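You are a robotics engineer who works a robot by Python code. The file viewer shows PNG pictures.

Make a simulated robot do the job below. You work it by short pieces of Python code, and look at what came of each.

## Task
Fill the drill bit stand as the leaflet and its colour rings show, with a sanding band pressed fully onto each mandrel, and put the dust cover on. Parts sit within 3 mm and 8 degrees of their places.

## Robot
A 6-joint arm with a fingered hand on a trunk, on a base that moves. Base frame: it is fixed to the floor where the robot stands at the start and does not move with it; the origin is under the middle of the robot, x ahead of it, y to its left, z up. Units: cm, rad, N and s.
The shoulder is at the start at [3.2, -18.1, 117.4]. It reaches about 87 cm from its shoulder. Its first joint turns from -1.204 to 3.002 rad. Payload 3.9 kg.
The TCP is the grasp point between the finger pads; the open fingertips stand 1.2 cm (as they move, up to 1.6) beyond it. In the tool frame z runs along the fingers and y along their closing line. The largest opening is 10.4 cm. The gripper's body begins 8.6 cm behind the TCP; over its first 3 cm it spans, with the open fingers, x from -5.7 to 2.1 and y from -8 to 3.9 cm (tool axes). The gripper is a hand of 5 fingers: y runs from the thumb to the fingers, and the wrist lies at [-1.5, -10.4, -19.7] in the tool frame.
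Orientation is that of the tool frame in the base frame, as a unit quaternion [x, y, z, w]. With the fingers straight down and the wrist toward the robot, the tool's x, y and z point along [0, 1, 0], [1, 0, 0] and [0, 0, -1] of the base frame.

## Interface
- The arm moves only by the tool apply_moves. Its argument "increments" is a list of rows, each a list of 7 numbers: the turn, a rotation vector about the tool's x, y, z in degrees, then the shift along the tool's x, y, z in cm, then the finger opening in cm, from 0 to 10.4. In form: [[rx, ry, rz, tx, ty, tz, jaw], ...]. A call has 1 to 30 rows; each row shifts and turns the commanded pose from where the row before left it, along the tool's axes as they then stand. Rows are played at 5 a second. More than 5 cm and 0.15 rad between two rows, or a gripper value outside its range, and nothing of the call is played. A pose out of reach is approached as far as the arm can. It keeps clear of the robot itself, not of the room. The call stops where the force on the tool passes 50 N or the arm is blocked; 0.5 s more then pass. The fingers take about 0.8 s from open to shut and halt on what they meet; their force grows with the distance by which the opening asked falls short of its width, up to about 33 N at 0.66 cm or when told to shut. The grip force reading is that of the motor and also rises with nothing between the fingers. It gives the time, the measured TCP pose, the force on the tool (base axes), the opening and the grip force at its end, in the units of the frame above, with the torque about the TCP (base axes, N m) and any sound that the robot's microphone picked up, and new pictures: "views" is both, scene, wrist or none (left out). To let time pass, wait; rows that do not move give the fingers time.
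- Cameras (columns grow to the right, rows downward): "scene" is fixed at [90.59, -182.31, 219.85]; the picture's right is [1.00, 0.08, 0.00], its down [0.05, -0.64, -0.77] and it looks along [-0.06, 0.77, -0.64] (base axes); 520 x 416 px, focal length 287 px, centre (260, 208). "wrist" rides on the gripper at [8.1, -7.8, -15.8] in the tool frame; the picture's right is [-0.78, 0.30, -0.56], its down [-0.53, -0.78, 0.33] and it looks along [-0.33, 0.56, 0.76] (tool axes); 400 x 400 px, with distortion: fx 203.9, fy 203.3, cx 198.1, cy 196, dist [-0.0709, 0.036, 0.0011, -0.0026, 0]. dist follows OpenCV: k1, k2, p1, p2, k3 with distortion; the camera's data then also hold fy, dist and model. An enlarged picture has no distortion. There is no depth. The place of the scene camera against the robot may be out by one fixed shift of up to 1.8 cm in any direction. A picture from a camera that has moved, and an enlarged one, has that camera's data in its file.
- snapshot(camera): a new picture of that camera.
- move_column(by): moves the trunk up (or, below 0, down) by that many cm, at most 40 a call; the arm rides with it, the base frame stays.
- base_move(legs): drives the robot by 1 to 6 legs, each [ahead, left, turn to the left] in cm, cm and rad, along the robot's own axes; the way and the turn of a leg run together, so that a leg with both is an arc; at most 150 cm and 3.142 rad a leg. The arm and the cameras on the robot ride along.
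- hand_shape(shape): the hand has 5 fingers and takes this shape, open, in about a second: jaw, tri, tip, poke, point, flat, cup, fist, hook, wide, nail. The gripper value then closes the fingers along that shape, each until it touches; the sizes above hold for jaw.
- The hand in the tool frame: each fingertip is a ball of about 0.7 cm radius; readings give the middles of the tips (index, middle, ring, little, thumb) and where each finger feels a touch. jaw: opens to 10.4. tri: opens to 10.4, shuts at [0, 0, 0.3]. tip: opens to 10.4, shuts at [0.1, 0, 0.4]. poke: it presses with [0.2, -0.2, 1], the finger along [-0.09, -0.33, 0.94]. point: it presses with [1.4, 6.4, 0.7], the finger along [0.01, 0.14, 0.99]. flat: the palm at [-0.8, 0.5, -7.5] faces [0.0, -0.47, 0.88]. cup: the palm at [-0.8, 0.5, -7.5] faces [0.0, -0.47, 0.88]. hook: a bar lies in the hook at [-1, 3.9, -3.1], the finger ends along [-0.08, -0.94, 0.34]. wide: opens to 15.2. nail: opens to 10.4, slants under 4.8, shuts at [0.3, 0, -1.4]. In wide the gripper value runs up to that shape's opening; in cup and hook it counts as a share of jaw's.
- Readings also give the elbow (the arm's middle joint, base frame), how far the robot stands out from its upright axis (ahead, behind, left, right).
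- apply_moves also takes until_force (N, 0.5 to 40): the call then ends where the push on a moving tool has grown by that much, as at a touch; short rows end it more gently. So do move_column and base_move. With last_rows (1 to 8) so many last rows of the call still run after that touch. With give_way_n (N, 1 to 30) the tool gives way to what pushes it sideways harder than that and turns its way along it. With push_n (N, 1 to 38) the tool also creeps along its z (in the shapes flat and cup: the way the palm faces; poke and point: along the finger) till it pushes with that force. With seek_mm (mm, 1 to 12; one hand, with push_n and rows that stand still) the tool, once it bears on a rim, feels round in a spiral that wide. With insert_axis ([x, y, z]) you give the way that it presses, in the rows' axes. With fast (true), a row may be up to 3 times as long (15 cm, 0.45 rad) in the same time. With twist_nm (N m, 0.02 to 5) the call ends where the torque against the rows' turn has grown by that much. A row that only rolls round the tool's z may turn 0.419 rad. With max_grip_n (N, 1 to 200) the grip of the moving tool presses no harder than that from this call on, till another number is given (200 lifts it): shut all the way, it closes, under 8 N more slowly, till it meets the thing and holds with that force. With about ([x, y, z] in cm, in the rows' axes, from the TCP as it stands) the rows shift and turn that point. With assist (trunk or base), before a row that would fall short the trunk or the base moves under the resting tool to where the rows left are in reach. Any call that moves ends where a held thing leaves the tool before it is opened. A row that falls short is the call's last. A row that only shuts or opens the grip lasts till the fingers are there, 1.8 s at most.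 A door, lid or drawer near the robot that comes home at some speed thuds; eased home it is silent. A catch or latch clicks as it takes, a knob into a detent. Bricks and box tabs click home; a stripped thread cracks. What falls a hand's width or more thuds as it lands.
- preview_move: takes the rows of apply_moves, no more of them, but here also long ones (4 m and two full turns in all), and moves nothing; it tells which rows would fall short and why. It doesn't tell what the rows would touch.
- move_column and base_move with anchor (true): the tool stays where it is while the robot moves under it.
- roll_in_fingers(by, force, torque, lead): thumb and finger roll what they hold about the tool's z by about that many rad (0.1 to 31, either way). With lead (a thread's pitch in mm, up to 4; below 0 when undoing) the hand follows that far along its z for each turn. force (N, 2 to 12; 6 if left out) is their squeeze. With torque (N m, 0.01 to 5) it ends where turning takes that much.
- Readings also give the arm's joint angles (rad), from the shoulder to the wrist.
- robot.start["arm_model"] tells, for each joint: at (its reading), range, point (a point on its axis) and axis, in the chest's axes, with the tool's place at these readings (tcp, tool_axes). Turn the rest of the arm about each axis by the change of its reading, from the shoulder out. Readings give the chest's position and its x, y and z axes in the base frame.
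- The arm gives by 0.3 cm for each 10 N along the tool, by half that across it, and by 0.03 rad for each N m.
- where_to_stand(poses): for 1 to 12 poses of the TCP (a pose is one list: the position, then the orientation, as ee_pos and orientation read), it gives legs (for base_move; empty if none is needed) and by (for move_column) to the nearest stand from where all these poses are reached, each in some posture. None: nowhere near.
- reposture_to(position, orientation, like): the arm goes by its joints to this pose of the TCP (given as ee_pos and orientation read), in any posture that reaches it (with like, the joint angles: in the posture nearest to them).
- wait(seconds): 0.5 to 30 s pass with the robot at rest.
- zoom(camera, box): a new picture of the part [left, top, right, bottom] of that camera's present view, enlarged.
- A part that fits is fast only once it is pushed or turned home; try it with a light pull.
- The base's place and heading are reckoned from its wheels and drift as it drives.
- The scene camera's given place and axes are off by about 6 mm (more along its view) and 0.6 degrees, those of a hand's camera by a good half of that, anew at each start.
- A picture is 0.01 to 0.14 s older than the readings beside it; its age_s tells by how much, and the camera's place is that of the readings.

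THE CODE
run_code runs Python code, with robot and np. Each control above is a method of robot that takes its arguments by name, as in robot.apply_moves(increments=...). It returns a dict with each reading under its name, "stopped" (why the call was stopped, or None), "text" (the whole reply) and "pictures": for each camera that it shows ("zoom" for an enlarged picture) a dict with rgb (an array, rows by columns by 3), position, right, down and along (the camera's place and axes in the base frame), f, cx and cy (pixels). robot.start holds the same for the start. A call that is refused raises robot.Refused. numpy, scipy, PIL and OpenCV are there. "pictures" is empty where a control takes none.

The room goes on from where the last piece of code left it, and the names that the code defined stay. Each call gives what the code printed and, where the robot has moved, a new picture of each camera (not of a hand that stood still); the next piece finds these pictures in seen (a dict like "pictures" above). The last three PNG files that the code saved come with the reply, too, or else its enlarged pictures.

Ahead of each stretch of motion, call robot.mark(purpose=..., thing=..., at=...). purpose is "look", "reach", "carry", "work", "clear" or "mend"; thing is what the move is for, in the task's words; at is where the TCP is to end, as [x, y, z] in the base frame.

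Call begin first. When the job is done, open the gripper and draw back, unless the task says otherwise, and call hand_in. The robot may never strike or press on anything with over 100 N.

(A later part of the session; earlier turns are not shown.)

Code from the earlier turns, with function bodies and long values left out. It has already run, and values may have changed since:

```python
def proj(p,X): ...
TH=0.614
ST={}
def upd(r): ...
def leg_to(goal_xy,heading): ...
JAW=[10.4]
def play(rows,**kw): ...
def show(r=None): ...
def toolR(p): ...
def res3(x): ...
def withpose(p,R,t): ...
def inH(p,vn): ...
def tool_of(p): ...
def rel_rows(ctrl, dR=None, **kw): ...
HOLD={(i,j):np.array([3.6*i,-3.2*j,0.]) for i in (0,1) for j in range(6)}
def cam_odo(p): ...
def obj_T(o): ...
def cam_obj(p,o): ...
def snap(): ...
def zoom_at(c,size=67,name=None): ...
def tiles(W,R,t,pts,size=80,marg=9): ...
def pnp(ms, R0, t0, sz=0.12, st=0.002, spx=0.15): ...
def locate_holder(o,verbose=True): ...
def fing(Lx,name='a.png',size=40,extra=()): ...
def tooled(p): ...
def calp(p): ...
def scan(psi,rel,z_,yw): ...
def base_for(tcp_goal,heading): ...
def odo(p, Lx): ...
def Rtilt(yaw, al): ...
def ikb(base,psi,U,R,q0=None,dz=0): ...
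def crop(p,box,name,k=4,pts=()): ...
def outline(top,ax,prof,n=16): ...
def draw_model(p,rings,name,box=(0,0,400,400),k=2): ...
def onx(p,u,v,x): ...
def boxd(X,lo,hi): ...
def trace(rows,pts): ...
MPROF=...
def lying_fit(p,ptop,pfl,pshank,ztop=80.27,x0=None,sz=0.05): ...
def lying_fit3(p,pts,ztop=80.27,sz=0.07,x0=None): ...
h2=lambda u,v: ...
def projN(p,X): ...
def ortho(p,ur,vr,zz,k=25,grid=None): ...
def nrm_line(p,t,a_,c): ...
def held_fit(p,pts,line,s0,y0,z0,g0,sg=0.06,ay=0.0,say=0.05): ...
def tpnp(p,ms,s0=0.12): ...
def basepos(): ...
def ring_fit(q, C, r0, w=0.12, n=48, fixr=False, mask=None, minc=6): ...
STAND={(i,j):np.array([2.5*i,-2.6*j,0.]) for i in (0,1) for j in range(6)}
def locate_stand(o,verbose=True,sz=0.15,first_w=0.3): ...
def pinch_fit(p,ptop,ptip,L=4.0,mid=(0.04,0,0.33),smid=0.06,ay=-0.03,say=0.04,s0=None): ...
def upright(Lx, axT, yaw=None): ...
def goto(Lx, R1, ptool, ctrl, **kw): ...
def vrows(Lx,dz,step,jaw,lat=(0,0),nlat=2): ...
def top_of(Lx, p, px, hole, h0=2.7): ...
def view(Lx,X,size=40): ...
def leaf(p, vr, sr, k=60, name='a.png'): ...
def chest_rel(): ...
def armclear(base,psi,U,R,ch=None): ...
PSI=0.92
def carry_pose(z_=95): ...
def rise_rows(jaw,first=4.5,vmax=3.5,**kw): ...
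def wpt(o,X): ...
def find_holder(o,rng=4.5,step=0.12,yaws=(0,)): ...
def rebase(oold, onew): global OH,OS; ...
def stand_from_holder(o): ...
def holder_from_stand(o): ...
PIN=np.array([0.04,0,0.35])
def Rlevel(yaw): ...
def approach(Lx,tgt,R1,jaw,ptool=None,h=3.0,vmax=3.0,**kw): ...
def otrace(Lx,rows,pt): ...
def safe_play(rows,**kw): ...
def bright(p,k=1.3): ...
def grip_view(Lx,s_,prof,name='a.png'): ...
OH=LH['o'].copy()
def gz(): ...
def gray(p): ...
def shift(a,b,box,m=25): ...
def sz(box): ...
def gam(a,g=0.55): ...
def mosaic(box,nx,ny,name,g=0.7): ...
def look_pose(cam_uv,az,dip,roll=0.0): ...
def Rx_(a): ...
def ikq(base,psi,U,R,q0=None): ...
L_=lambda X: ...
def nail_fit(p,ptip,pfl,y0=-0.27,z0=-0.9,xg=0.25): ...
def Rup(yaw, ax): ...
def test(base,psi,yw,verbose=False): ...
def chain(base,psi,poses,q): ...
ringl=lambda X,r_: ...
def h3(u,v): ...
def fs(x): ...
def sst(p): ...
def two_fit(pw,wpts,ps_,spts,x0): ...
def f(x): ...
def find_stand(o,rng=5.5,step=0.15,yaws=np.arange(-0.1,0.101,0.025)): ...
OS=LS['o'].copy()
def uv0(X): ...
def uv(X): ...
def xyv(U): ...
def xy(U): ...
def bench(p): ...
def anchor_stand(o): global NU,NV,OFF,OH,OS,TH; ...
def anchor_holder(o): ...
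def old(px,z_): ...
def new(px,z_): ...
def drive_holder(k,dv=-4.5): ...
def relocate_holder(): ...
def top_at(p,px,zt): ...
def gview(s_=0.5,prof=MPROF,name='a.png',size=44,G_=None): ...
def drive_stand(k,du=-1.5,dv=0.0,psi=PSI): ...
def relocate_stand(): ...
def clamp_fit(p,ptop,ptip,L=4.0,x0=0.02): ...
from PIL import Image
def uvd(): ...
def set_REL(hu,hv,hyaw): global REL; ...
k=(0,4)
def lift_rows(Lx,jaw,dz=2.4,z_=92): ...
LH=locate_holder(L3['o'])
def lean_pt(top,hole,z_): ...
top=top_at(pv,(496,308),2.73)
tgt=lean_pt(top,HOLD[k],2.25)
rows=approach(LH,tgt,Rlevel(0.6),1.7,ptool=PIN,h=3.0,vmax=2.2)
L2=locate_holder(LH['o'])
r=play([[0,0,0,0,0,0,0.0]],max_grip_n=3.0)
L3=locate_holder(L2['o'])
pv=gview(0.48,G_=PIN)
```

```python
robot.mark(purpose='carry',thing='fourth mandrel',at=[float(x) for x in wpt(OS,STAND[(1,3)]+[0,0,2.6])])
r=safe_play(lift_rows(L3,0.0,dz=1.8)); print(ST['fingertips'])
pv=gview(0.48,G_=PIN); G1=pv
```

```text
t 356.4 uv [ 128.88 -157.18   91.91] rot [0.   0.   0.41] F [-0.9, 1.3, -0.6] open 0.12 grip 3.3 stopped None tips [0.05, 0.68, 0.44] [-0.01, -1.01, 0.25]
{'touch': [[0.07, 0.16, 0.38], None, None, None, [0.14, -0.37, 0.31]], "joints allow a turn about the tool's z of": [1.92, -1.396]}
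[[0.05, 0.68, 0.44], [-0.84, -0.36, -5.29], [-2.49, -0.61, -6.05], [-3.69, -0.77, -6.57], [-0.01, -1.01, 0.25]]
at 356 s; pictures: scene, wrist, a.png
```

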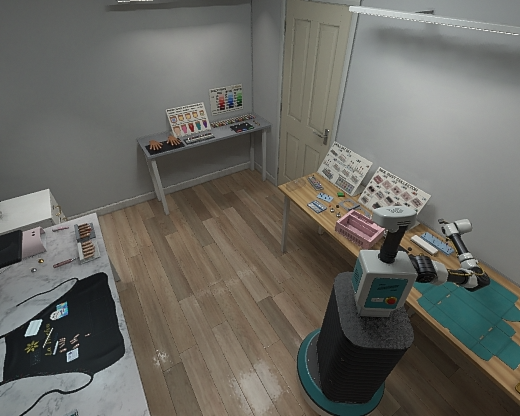

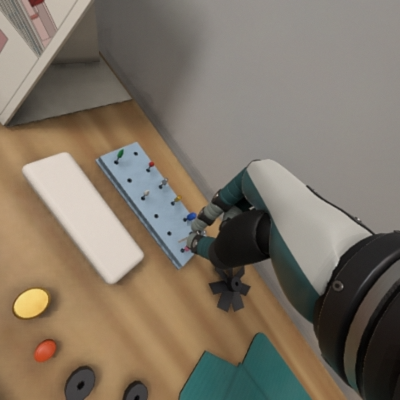

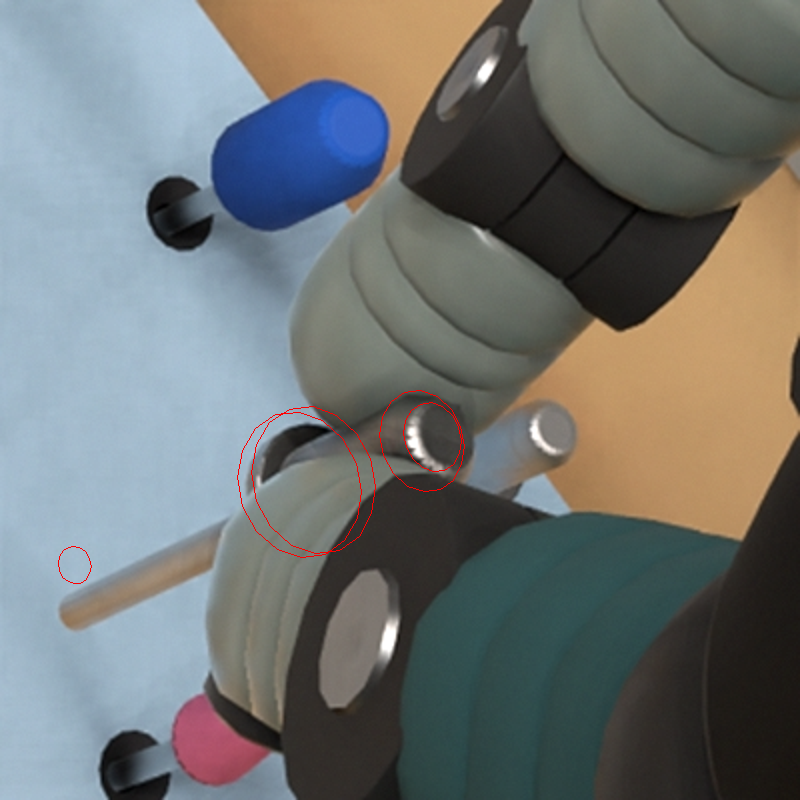

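```python
kS=(1,3)
r=drive_stand(kS,du=-3); print(ST['fingertips'])
LS=relocate_stand()
pv=gview(0.48,G_=PIN); G2=pv
```

```text
t 362.2 uv [104.53 -56.43  91.94] rot [0.  0.  0.4] F [0.5, 0.0, -0.1] open 0.08 grip 3.1 stopped None tips [0.05, 0.68, 0.44] [-0.01, -1.01, 0.25]
{'touch': [[0.08, 0.2, 0.39], None, None, None, [0.03, -0.35, 0.28]]}
base (array([ 27.95, -59.74]), np.float64(0.933))
[[0.05, 0.68, 0.44], [-0.84, -0.36, -5.29], [-2.46, -0.69, -6.13], [-3.7, -0.75, -6.7], [-0.01, -1.01, 0.25]]
stand 7 rings, max px 0.17 dz,tilt [0.0681, -0.0001, 0.0006] tool [-6.22 -6.95  9.3 ] [0.0045, 0.0006, 0.6777]
score 0.18 stand moved in odometry by [ 2.37 -0.88] -0.019
base (array([ 25.76, -60.47]), np.float64(0.952))
at 362 s; pictures: scene, wrist, a.png
```

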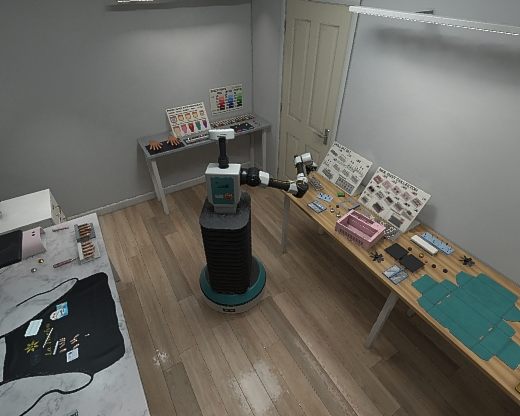

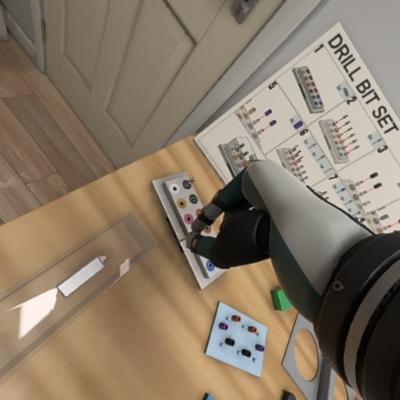

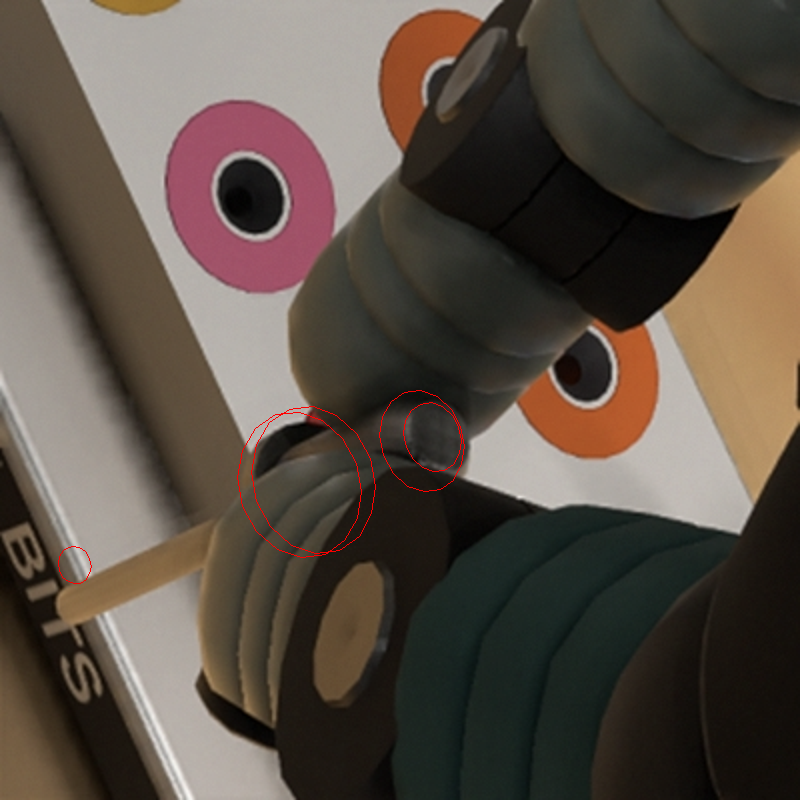

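```python
t_,a_,res=pinch_fit(G2,h2(435,435),h2(73,607),mid=(0.05,-0.08,0.34),ay=-0.1); tipT=t_+a_*4.0
print(t_,a_,tipT,np.round(res,1))
draw_model(bright(G2),outline(t_,a_,MPROF),'b.png')
R1=upright(LS,a_,0.25)
hole=STAND[kS]
rows=goto(LS,R1,tipT,[hole+[-2,0,5.5],hole+[0,0,4],hole+[0,0,0.9]],jaw=0.0,vmax=2.5,rot_span=(0,0.8))
print(np.round(otrace(LS,rows,tipT),2).tolist())
r=safe_play(rows)
LS=locate_stand(LS['o']); print('tip',LS['tt']+LS['Rt']@tipT-hole,'axis',LS['Rt']@a_)
pv=view(LS,hole+[0,0,1.8],44); draw_model(bright(pv),outline(LS['tt']+LS['Rt']@t_,LS['Rt']@a_,MPROF),'a.png')
s=sst(sz([314,178,326,188])); draw_model(s,outline(LS['tt']+LS['Rt']@t_,LS['Rt']@a_,MPROF)+outline(hole,np.array([0,0,1.]),[(0,0.31)]),'c.png',box=(0,0,s['rgb'].shape[1],s['rgb'].shape[0]))
```

```text
[ 0.09 -0.03 -0.23] [-0.02 -0.07  1.  ] [ 0.01 -0.31  3.76] [ 0.  -0.  -0.   0.1  0.2  0.1  0.8  0. ]
[[-5.5, -7.22, 5.52], [-3.87, -7.37, 5.44], [-1.86, -7.55, 5.18], [0.21, -7.7, 4.56], [1.81, -7.78, 3.35], [2.42, -7.8, 1.87], [2.5, -7.8, 0.9]]
t 364.0 uv [110.61 -58.81  87.22] rot [ 0.01 -0.07 -0.01] F [0.6, 0.1, 0.4] open 0.02 grip 3.3 stopped None tips [0.05, 0.68, 0.44] [-0.01, -1.01, 0.25]
{'touch': [[0.07, 0.21, 0.41], None, None, None, [-0.03, -0.44, 0.37]], "joints allow a turn about the tool's z of": [1.047, -1.047]}
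stand 11 rings, max px 0.15 dz,tilt [0.119, 0.0002, -0.0004] tool [ 2.53 -7.8   4.54] [0.0241, -0.0668, 0.2502]
tip [-0.03  0.06  0.77] axis [ 0. -0. -1.]
at 364 s; pictures: scene, wrist, b.png, a.png, c.png
```

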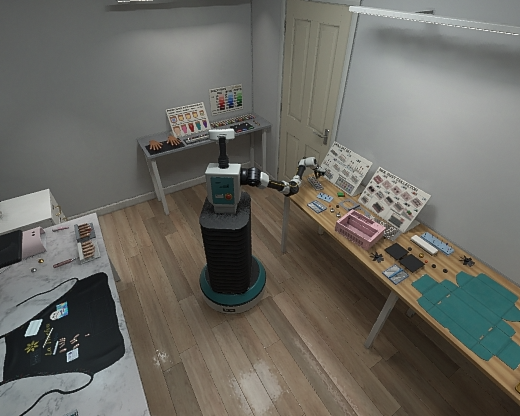

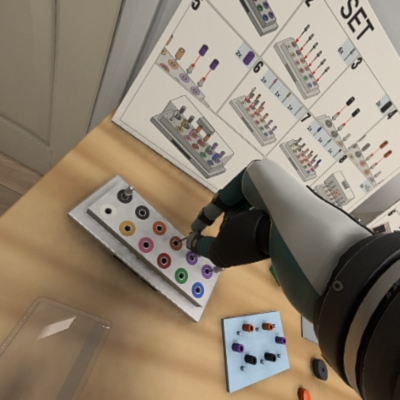

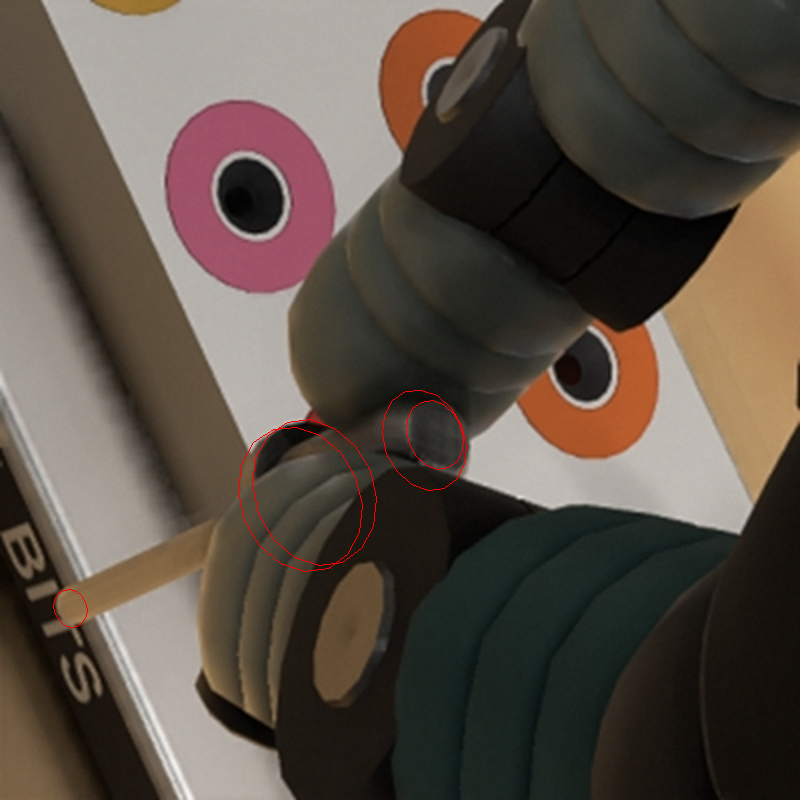

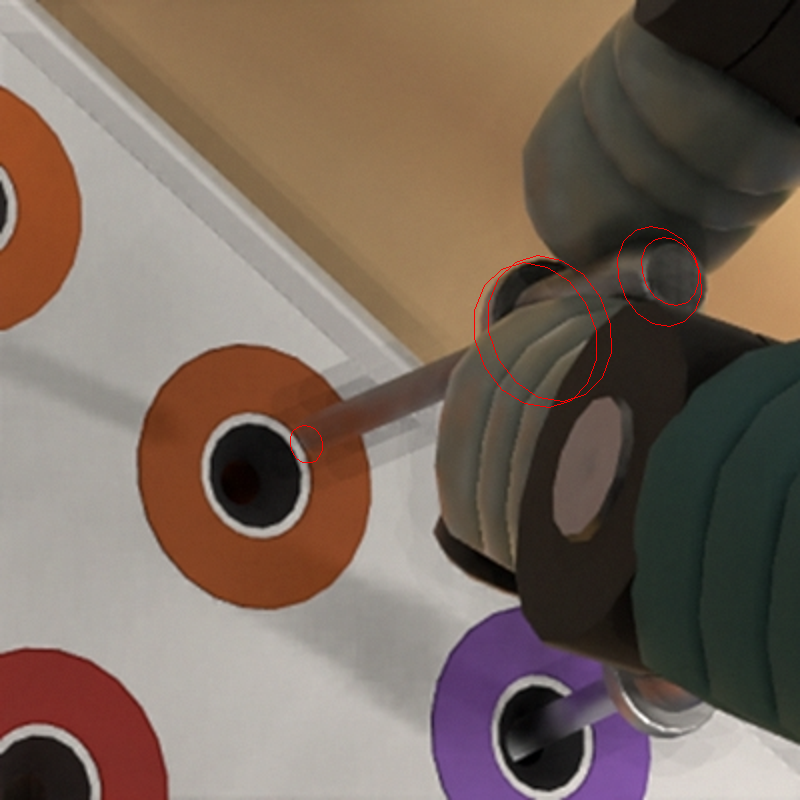

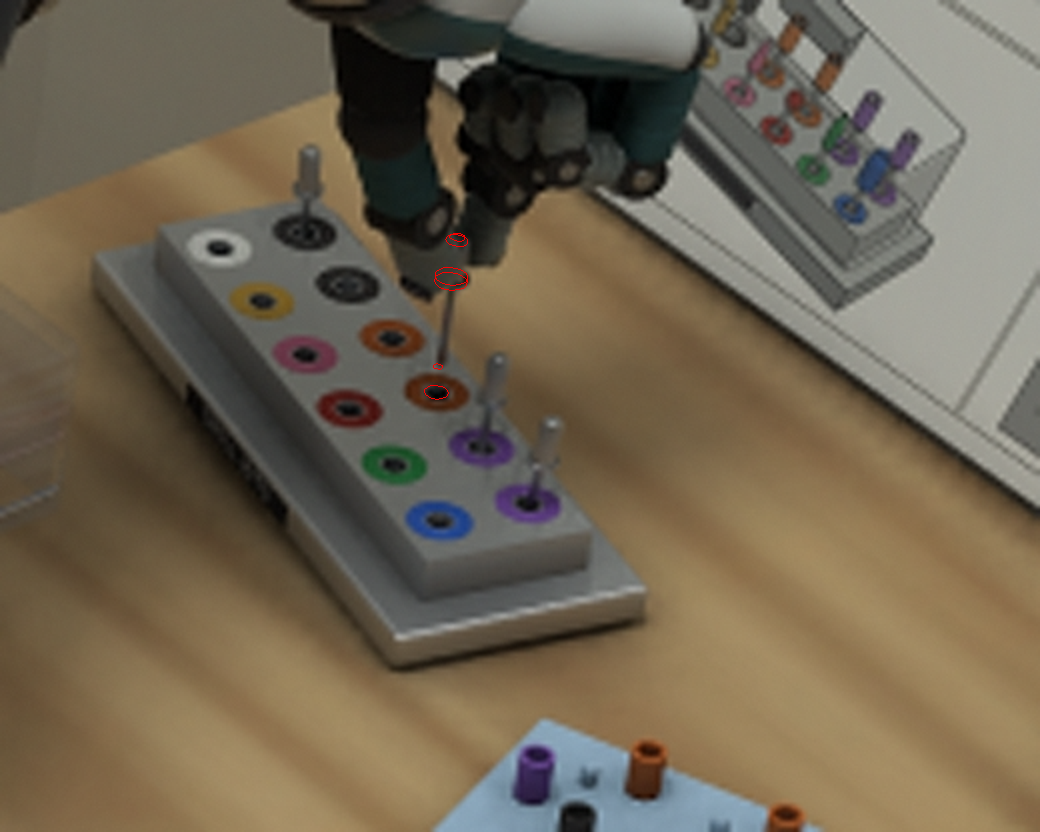

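```python
r=safe_play(vrows(LS,-2.1,0.35,0.0,lat=(-0.02,-0.04)),until_force=2.0)
LS=locate_stand(LS['o']); print('tip',LS['tt']+LS['Rt']@tipT-hole)
pv=view(LS,hole+[0,0,1.2],44); draw_model(bright(pv),outline(hole+[0,0,2.7],np.array([0,0,-1.]),MPROF),'a.png')
```

```text
t 366.0 uv [110.37 -58.82  85.17] rot [ 0.01 -0.07 -0.01] F [0.1, 0.5, -0.3] open 0.02 grip 2.4 stopped None tips [0.05, 0.68, 0.44] [-0.01, -1.01, 0.25]
{'touch': [[0.09, 0.19, 0.43], None, None, None, [-0.05, -0.43, 0.42]], "joints allow a turn about the tool's z of": [0.873, -1.047]}
stand 11 rings, max px 0.95 dz,tilt [0.1673, 0.0002, -0.0007] tool [ 2.5  -7.94  2.58] [0.0242, -0.0675, 0.2507]
tip [-0.06 -0.08 -1.19]
at 366 s; pictures: scene, wrist, a.png
```

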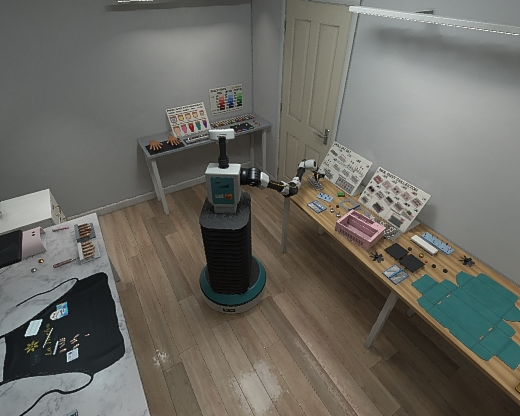

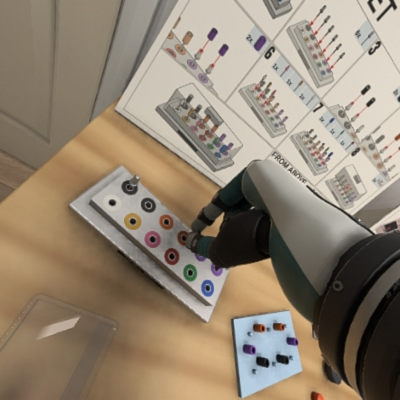

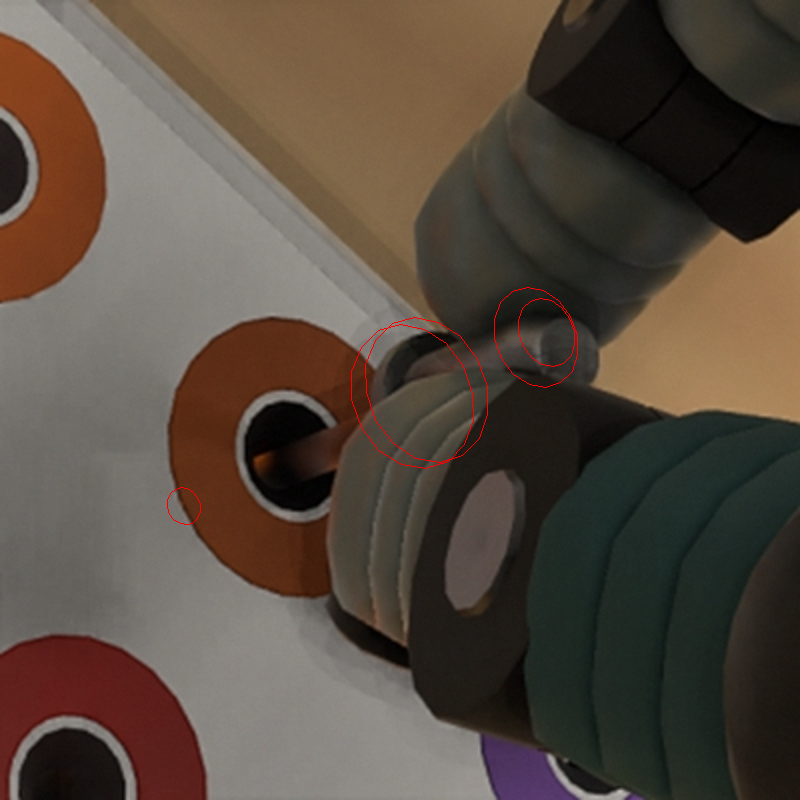

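```python
def release_rise(thing,jaw=1.7):
    g,Rg=carry_pose()
    robot.mark(purpose='clear',thing=thing,at=[float(x) for x in g])
    JAW[0]=jaw
    return safe_play([[0,0,0,0,0,0,jaw]]+rise_rows(jaw))
def fetch(k,thing,dv=-4.5):
    robot.mark(purpose='reach',thing=thing,at=[float(x) for x in wpt(OH,HOLD[k]+[0,0,2.5])])
    drive_holder(k,dv); Lx=relocate_holder()
    pv=view(Lx,HOLD[k]+[0,0,1.5],40)
    draw_model(bright(pv),outline(HOLD[k]+[0,0,2.73],np.array([0,0,-1.]),MPROF),'a.png')
    return Lx,pv
r=release_rise('fourth mandrel')
s=sz([314,178,326,188]); Image.fromarray(s['rgb']).resize((1040,832),Image.BICUBIC).save('c.png')
```

```text
t 368.7 uv [102.72 -56.11  95.23] rot [ 0.   -0.    0.41] F [0.6, -0.7, -0.1] open 1.69 grip 0.0 stopped None tips [-0.09, 1.63, 0.44] [0.03, -1.68, 0.35]
{"joints allow a turn about the tool's z of": [1.92, -1.396]}
at 369 s; pictures: scene, wrist, c.png
```

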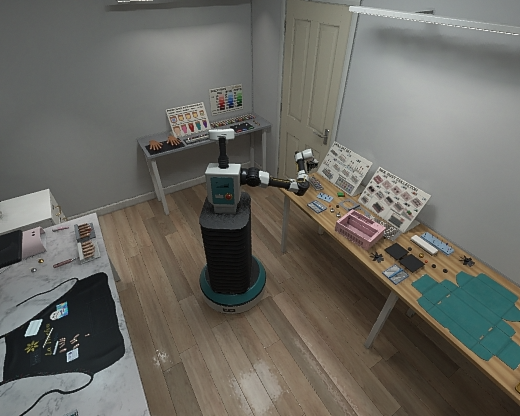

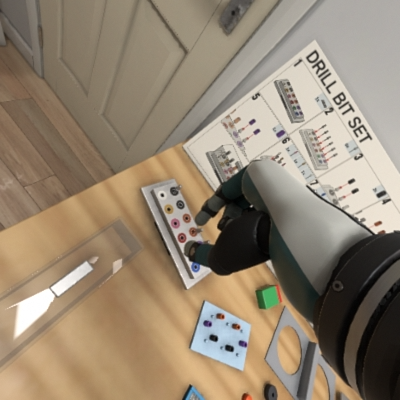

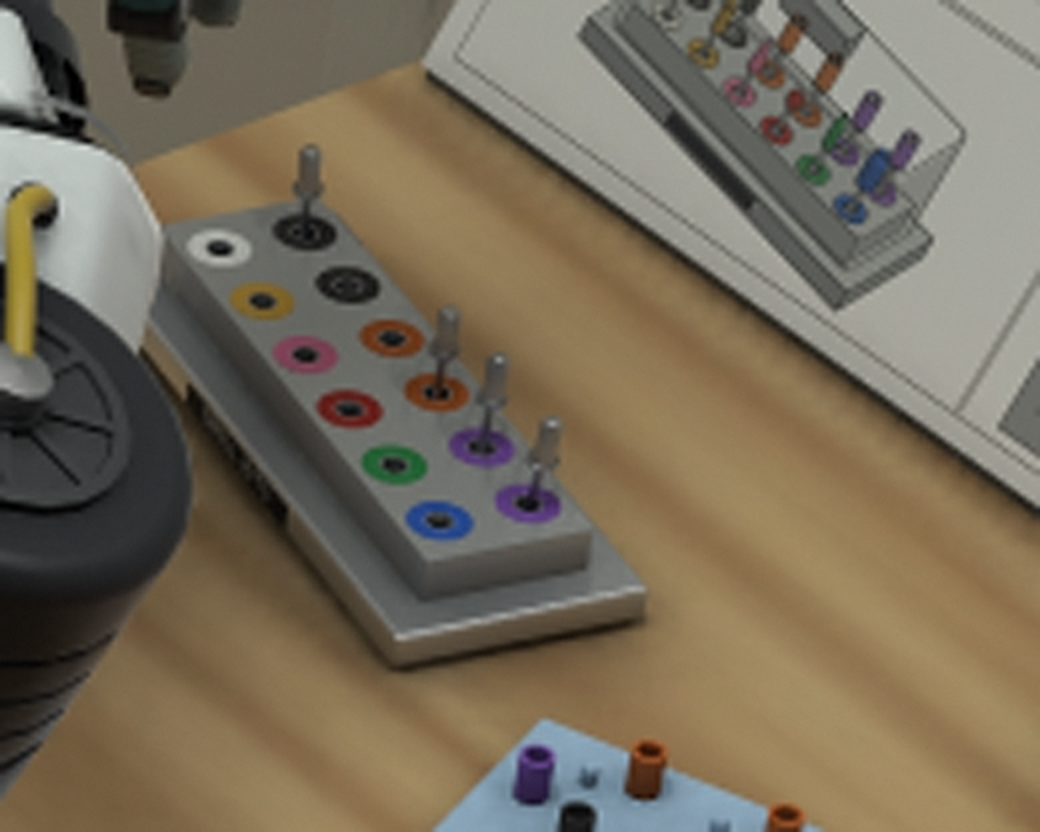

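```python
def drive_holder(k,dv=-4.5,umax=49.0):
    U=uv(wpt(OH,HOLD[k])); g=xy([min(U[0]-83,umax),U[1]+dv,0])
    r=upd(robot.base_move(legs=[leg_to(g,TH+PSI-0.015)])); show(r); print('base',basepos()); return r
k=(1,2)
LH,pv=fetch(k,'fifth mandrel')
```

```text
t 376.3 uv [ 124.45 -154.87   95.25] rot [ 0.   -0.    0.37] F [-0.2, 0.0, -0.1] open 1.69 grip 0.1 stopped None tips [-0.09, 1.63, 0.44] [0.03, -1.68, 0.35]
base (array([  47.32, -155.97]), np.float64(0.914))
holder 9 holes, max px 0.07 dz,tilt [-0.0673, 0.0014, 0.0003] tool [-5.63 -8.95 13.57] [0.0034, -0.0016, 0.3898]
score 5.4 holder moved in odometry by [-1.78 -1.75] -0.003
base (array([  49.13, -154.43]), np.float64(0.917))
at 376 s; pictures: scene, wrist, a.png
```

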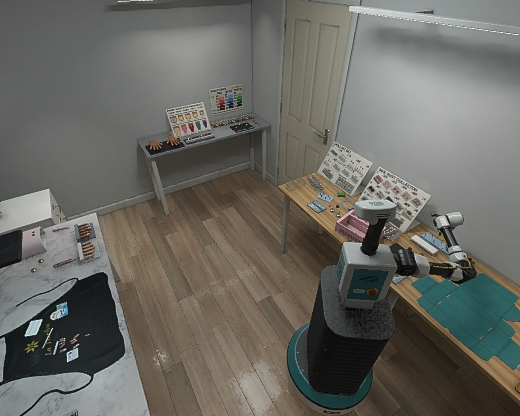

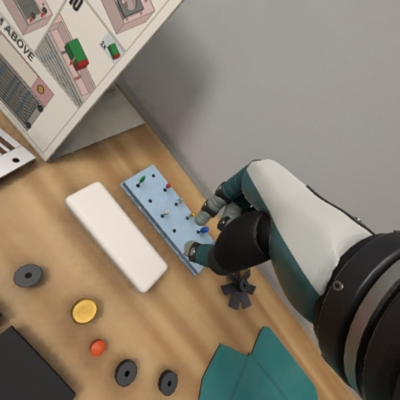

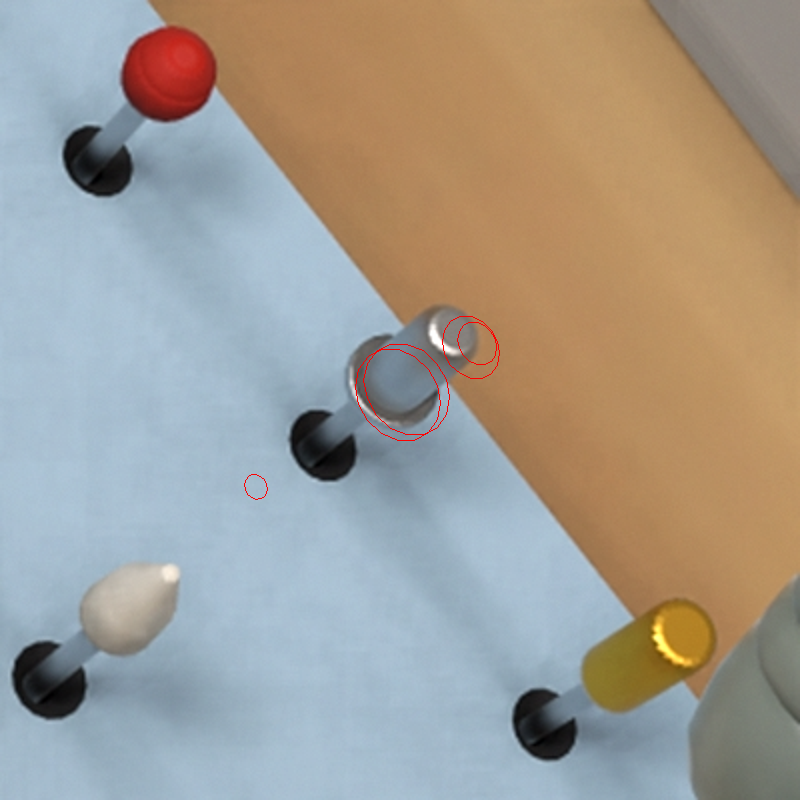

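```python
def reach_bit(LH,k,top,zg,yaw,jaw=1.7,prof=MPROF,ptool=None):
    ptool=PIN if ptool is None else ptool
    tgt=lean_pt(top,HOLD[k],zg); print('lean',top-HOLD[k])
    rows=approach(LH,tgt,Rlevel(yaw),jaw,ptool=ptool,h=3.0,vmax=2.8)
    safe_play(rows)
    L2=locate_holder(LH['o'])
    print('grip point off (tool axes)',L2['Rt'].T@(tgt-L2['tt'])-ptool)
    pv=view(L2,HOLD[k]+[0,0,1.5],44); d=np.r_[HOLD[k][:2],-0.7]-top
    draw_model(bright(pv),outline(top,d/np.linalg.norm(d),prof),'a.png'); print(ST['fingertips'][0],ST['fingertips'][4])
    return L2,pv,tgt
top=top_at(pv,(456,328),2.73)
L2,pv,tgt=reach_bit(LH,k,top,2.25,0.45)
```

```text
lean [-0.07  0.22  2.73]
t 379.0 uv [ 135.54 -150.42   84.43] rot [-0.    0.    0.43] F [-0.4, -0.6, 0.8] open 1.69 grip 0.1 stopped None tips [-0.09, 1.63, 0.44] [0.03, -1.68, 0.35]
{"joints allow a turn about the tool's z of": [0.873, -0.175]}
holder 11 holes, max px 0.41 dz,tilt [-0.0665, 0.0011, 0.0002] tool [ 3.6  -6.14  2.72] [-0.0017, 0.0019, 0.4474]
grip point off (tool axes) [-0.08 -0.09  0.12]
[-0.09, 1.63, 0.44] [0.03, -1.68, 0.35]
at 379 s; pictures: scene, wrist, a.png
```

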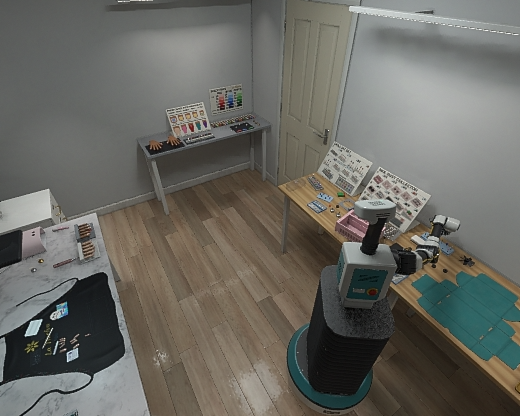

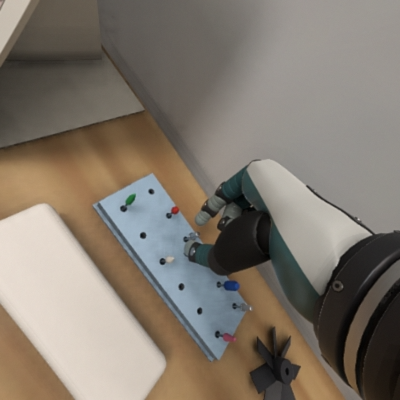

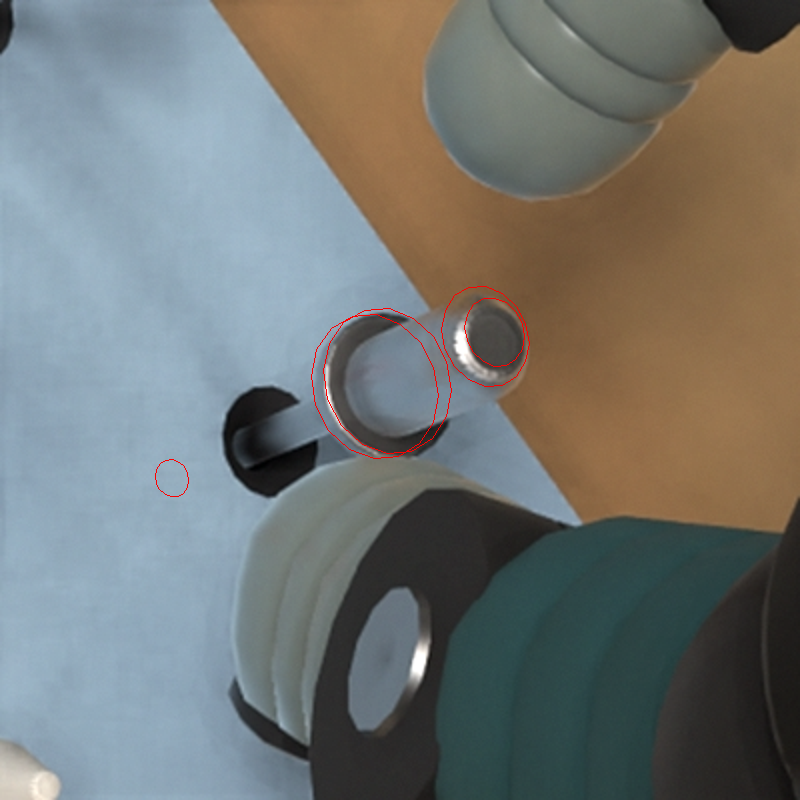

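```python
def close_on(L2,tgt,g=3.0,ptool=None,jaw_mid=1.2):
    ptool=PIN if ptool is None else ptool
    d=L2['Rt'].T@(tgt-L2['tt'])-ptool; d[1]+=0.06
    r=play([[0,0,0,*map(float,d),jaw_mid],[0,0,0,0,0,0,0.0]],max_grip_n=g); show(r)
    L3=locate_holder(L2['o']); print('hole in tool',L3['Rt'].T@(HOLD[k]-L3['tt']))
    return L3
L3=close_on(L2,tgt); G0=gview(0.48,G_=PIN)
```

```text
t 380.5 uv [ 135.55 -150.57   84.31] rot [-0.    0.01  0.43] F [0.1, -0.1, -0.5] open 0.37 grip 2.9 stopped None tips [0.08, 0.98, 0.46] [0.02, -0.75, 0.23]
{'touch': [[0.08, 0.39, 0.35], None, None, None, [0.04, -0.24, 0.36]], "joints allow a turn about the tool's z of": [0.873, -0.175]}
holder 12 holes, max px 0.12 dz,tilt [-0.0818, -0.0001, -0.0005] tool [ 3.7  -6.34  2.57] [-0.0016, 0.0029, 0.4472]
hole in tool [-0.01 -0.11  2.57]
at 381 s; pictures: scene, wrist, a.png
```

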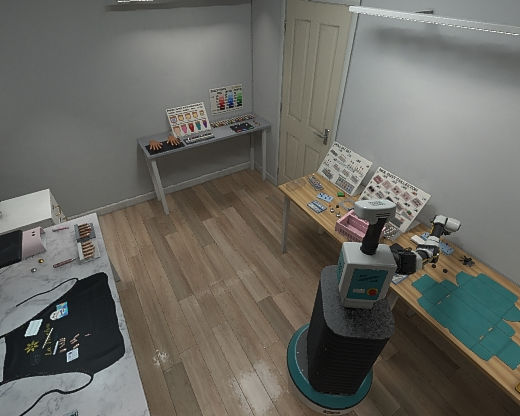

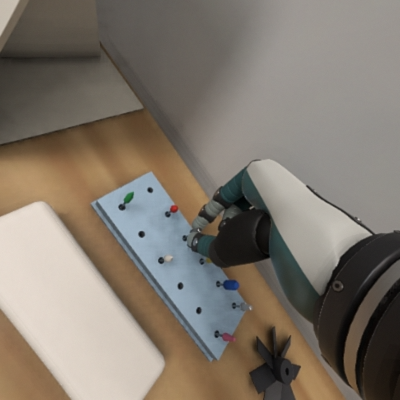

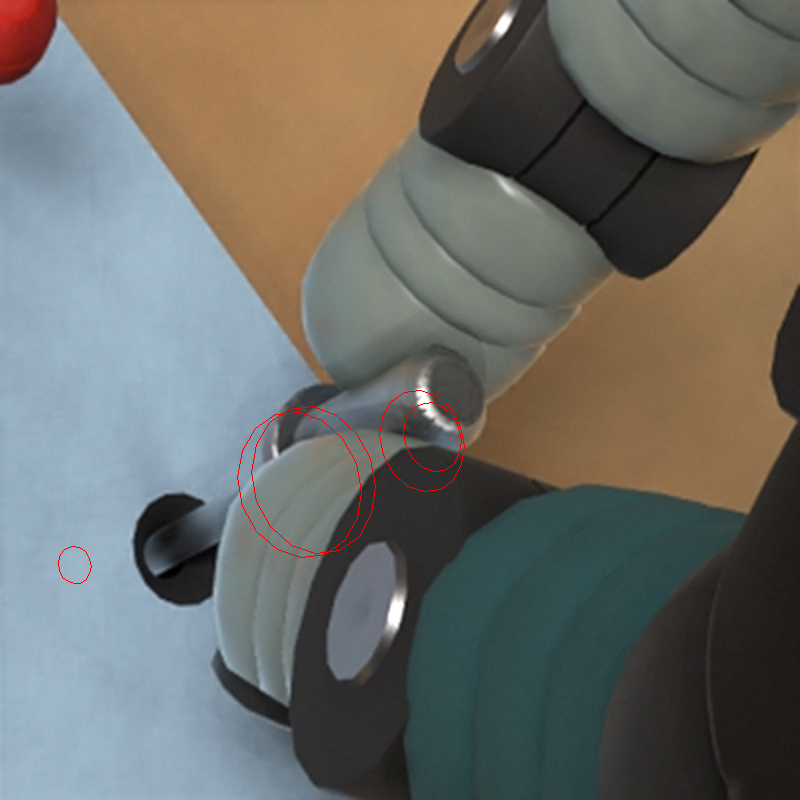

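```python
kS=(1,2)
robot.mark(purpose='carry',thing='fifth mandrel',at=[float(x) for x in wpt(OS,STAND[kS]+[0,0,2.6])])
r=safe_play(lift_rows(L3,0.0,dz=1.8))
G1=gview(0.48,G_=PIN)
```

```text
t 383.5 uv [ 125.92 -152.99   91.85] rot [ 0.   -0.    0.38] F [0.8, 0.0, 0.0] open 0.35 grip 2.8 stopped None tips [0.08, 0.98, 0.46] [0.11, -0.84, 0.35]
{'touch': [[0.06, 0.35, 0.33], None, None, None, [0.02, -0.16, 0.37]], "joints allow a turn about the tool's z of": [1.92, -1.396]}
at 383 s; pictures: scene, wrist, a.png
```

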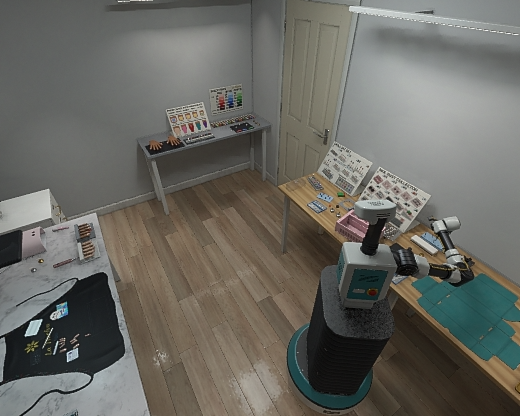

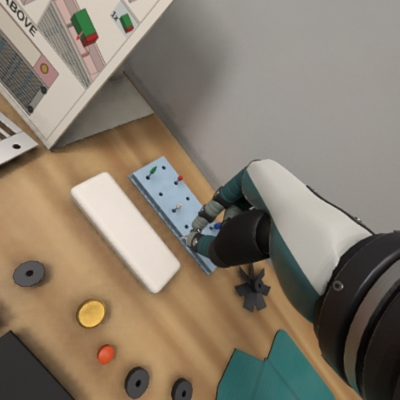

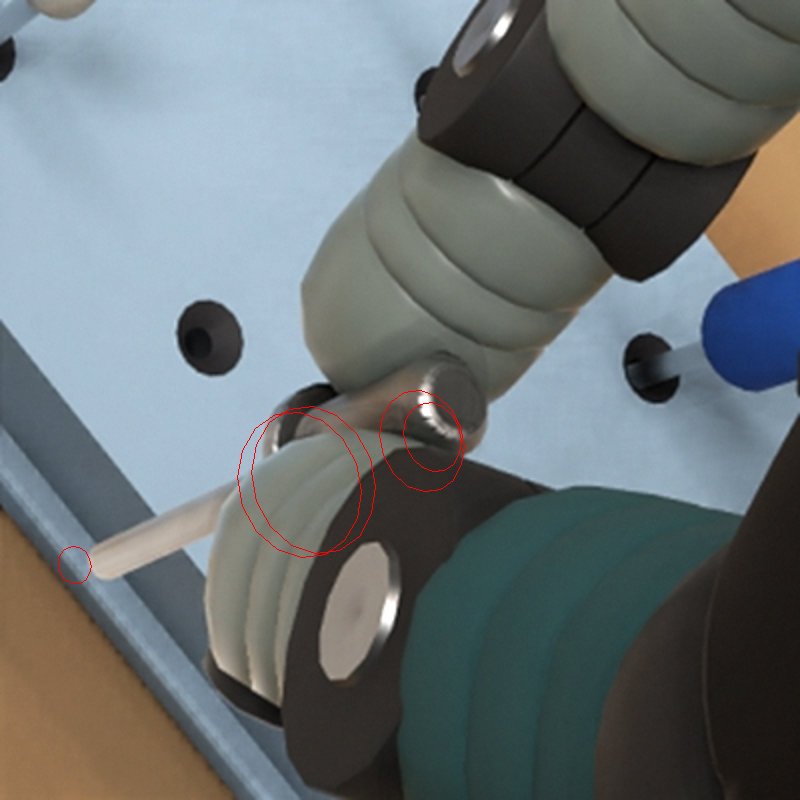

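```python
r=drive_stand(kS,du=-1.0,psi=PSI-0.02)
LS=relocate_stand()
G2=gview(0.48,G_=PIN)
```

```text
t 388.8 uv [109.52 -57.38  91.83] rot [ 0.01 -0.    0.35] F [0.9, 0.2, 0.1] open 0.42 grip 2.7 stopped None tips [0.08, 0.98, 0.46] [0.08, -0.89, 0.29]
{'touch': [[0.14, 0.31, 0.51], None, None, None, [0.05, -0.15, 0.31]]}
base (array([ 32.73, -55.7 ]), np.float64(0.876))
stand 12 rings, max px 0.2 dz,tilt [0.0552, 0.0001, -0.0002] tool [-0.87 -6.91  9.18] [0.0047, -0.0019, 0.6257]
score 0.56 stand moved in odometry by [ 2.24 -0.35] -0.017
base (array([ 30.58, -56.71]), np.float64(0.893))
at 389 s; pictures: scene, wrist, a.png
```

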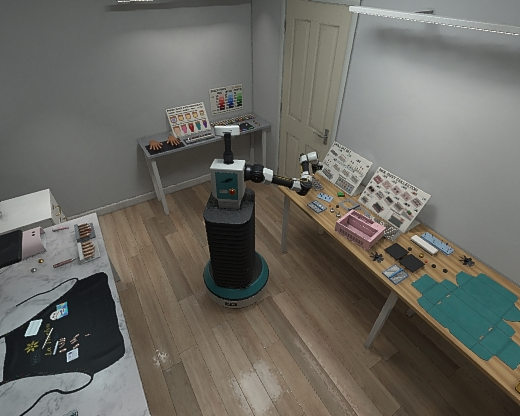

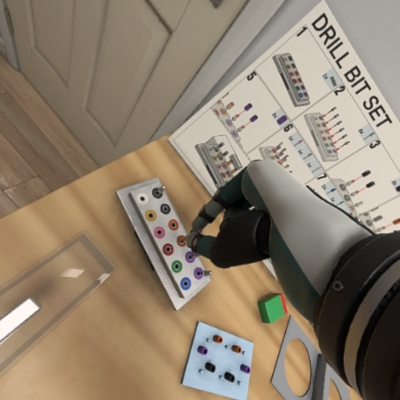

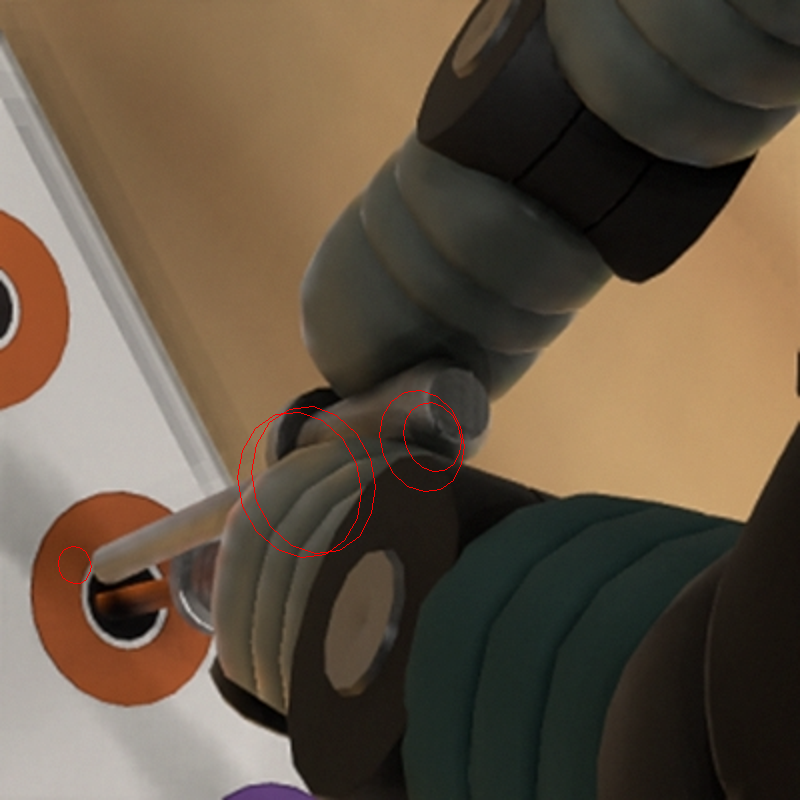

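```python
def over_hole(LS,kS,t_,a_,L,yaw,prof,h=0.9,hz=5.5):
    tipT=t_+a_*L; hole=STAND[kS]; R1=upright(LS,a_,yaw)
    p0=LS['tt']+LS['Rt']@tipT
    rows=goto(LS,R1,tipT,[np.r_[hole[:2]+0.25*(p0-hole)[:2],hz],hole+[0,0,4],hole+[0,0,h]],jaw=0.0,vmax=2.3,rot_span=(0,0.75))
    print(np.round(otrace(LS,rows,tipT)-hole,2).tolist())
    safe_play(rows)
    L2=locate_stand(LS['o']); show_held(L2,hole,t_,a_,L,prof)
    return L2
def show_held(L2,hole,t_,a_,L,prof):
    print('tip',L2['tt']+L2['Rt']@(t_+a_*L)-hole,'axis',L2['Rt']@a_)
    o_=outline(L2['tt']+L2['Rt']@t_,L2['Rt']@a_,prof)
    pv=view(L2,hole+[0,0,1.8],44); draw_model(bright(pv),o_,'a.png')
    s=sst(sz([314,178,326,188])); c=proj(s,hole+[0,0,1.5]).astype(int)
    draw_model(s,o_+outline(hole,np.array([0,0,1.]),[(0,0.31)]),'c.png',box=(c[0]-70,c[1]-70,c[0]+70,c[1]+70),k=5)
t_,a_,res=pinch_fit(G2,h2(458,402),h2(106,565),mid=(0.06,0.07,0.36),ay=-0.08)
print(t_,a_,np.round(res,1))
LS=over_hole(LS,kS,t_,a_,4.0,0.3,MPROF)
```

```text
[ 0.12  0.11 -0.43] [-0.03 -0.04  1.  ] [ 0.  -0.  -0.   0.1  0.2  0.2  1.1  0. ]
[[-2.53, -1.3, 5.5], [-1.21, -0.64, 4.87], [-0.3, -0.16, 3.4], [-0.03, -0.02, 1.84], [-0.0, 0.0, 0.9]]
t 390.3 uv [111.06 -56.39  87.24] rot [ 0.03 -0.04  0.04] F [0.3, 0.6, -0.1] open 0.42 grip 2.8 stopped None tips [0.08, 0.98, 0.46] [0.08, -0.89, 0.29]
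{'touch': [[0.1, 0.24, 0.39], None, None, None, [0.03, -0.15, 0.25]], "joints allow a turn about the tool's z of": [1.396, -1.396]}
stand 11 rings, max px 0.12 dz,tilt [0.0217, -0.0014, -0.0016] tool [ 2.4  -5.34  4.57] [0.0317, -0.0327, 0.3035]
tip [-0.03 -0.03  1.  ] axis [ 0.   -0.01 -1.  ]
at 390 s; pictures: scene, wrist, a.png, c.png
```

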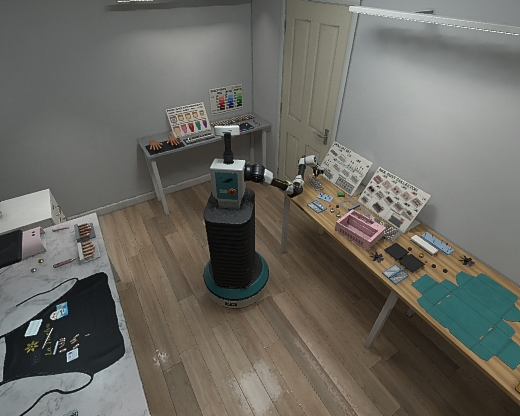

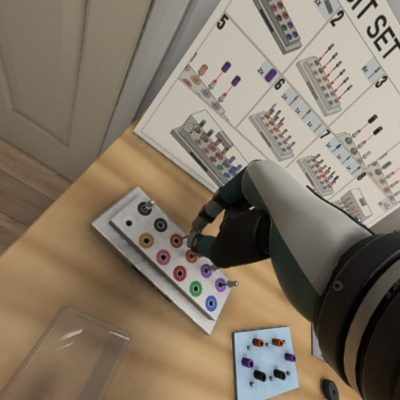

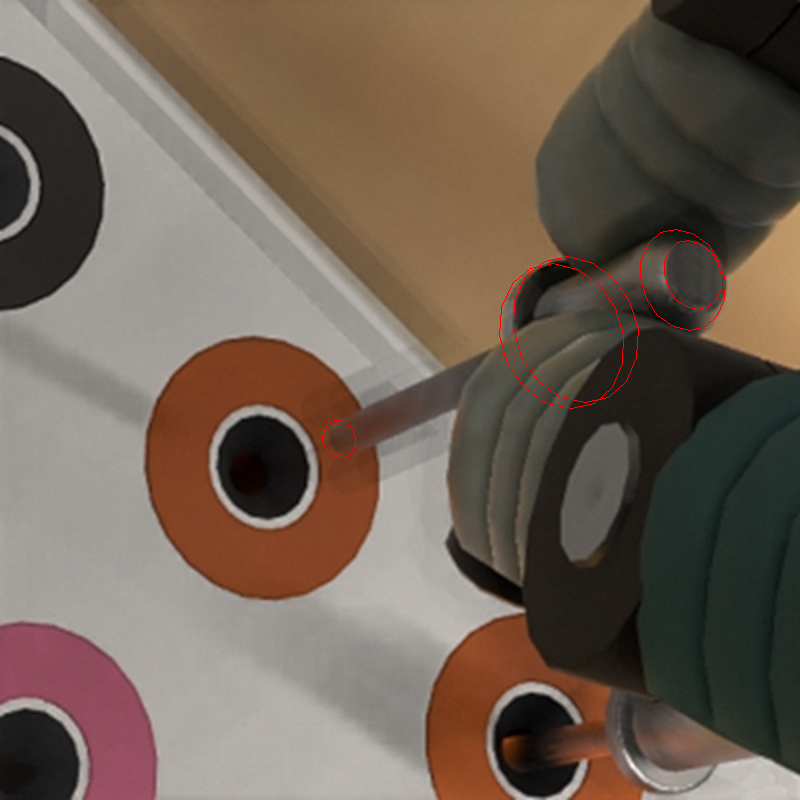

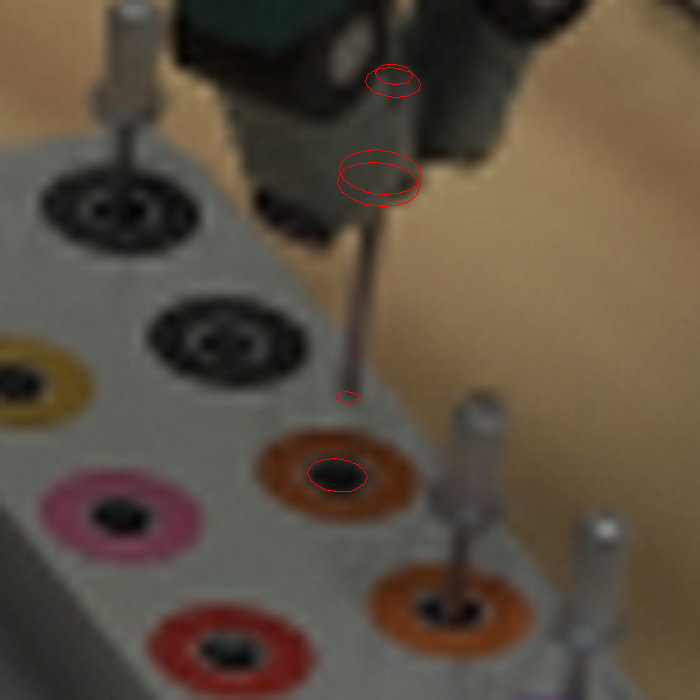

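```python
def insert(LS,kS,t_,a_,L,prof,depth=1.28,lat=None,topz=2.7,uf=2.0):
    hole=STAND[kS]; d=LS['tt']+LS['Rt']@(t_+a_*L)-hole
    lat=-d[:2] if lat is None else lat
    r=safe_play(vrows(LS,-(d[2]+depth),0.38,0.0,lat=lat),until_force=uf)
    L2=locate_stand(LS['o']); print('tip',L2['tt']+L2['Rt']@(t_+a_*L)-hole)
    pv=view(L2,hole+[0,0,1.2],44); draw_model(bright(pv),outline(hole+[0,0,topz],np.array([0,0,-1.]),prof),'a.png')
    return L2
LS=insert(LS,kS,t_,a_,4.0,MPROF)
```

```text
t 392.0 uv [111.12 -56.34  84.79] rot [ 0.03 -0.04  0.04] F [-0.5, 0.1, 0.8] open 0.42 grip 3.1 stopped None tips [0.08, 0.98, 0.46] [-0.02, -0.74, 0.33]
{'touch': [[0.07, 0.26, 0.37], None, None, None, [0.01, -0.18, 0.3]], "joints allow a turn about the tool's z of": [1.396, -1.222]}
stand 10 rings, max px 0.26 dz,tilt [0.138, -0.0002, -0.0017] tool [ 2.36 -5.19  2.18] [0.0386, -0.0366, 0.3036]
tip [-0.06  0.14 -1.38]
at 392 s; pictures: scene, wrist, a.png
```

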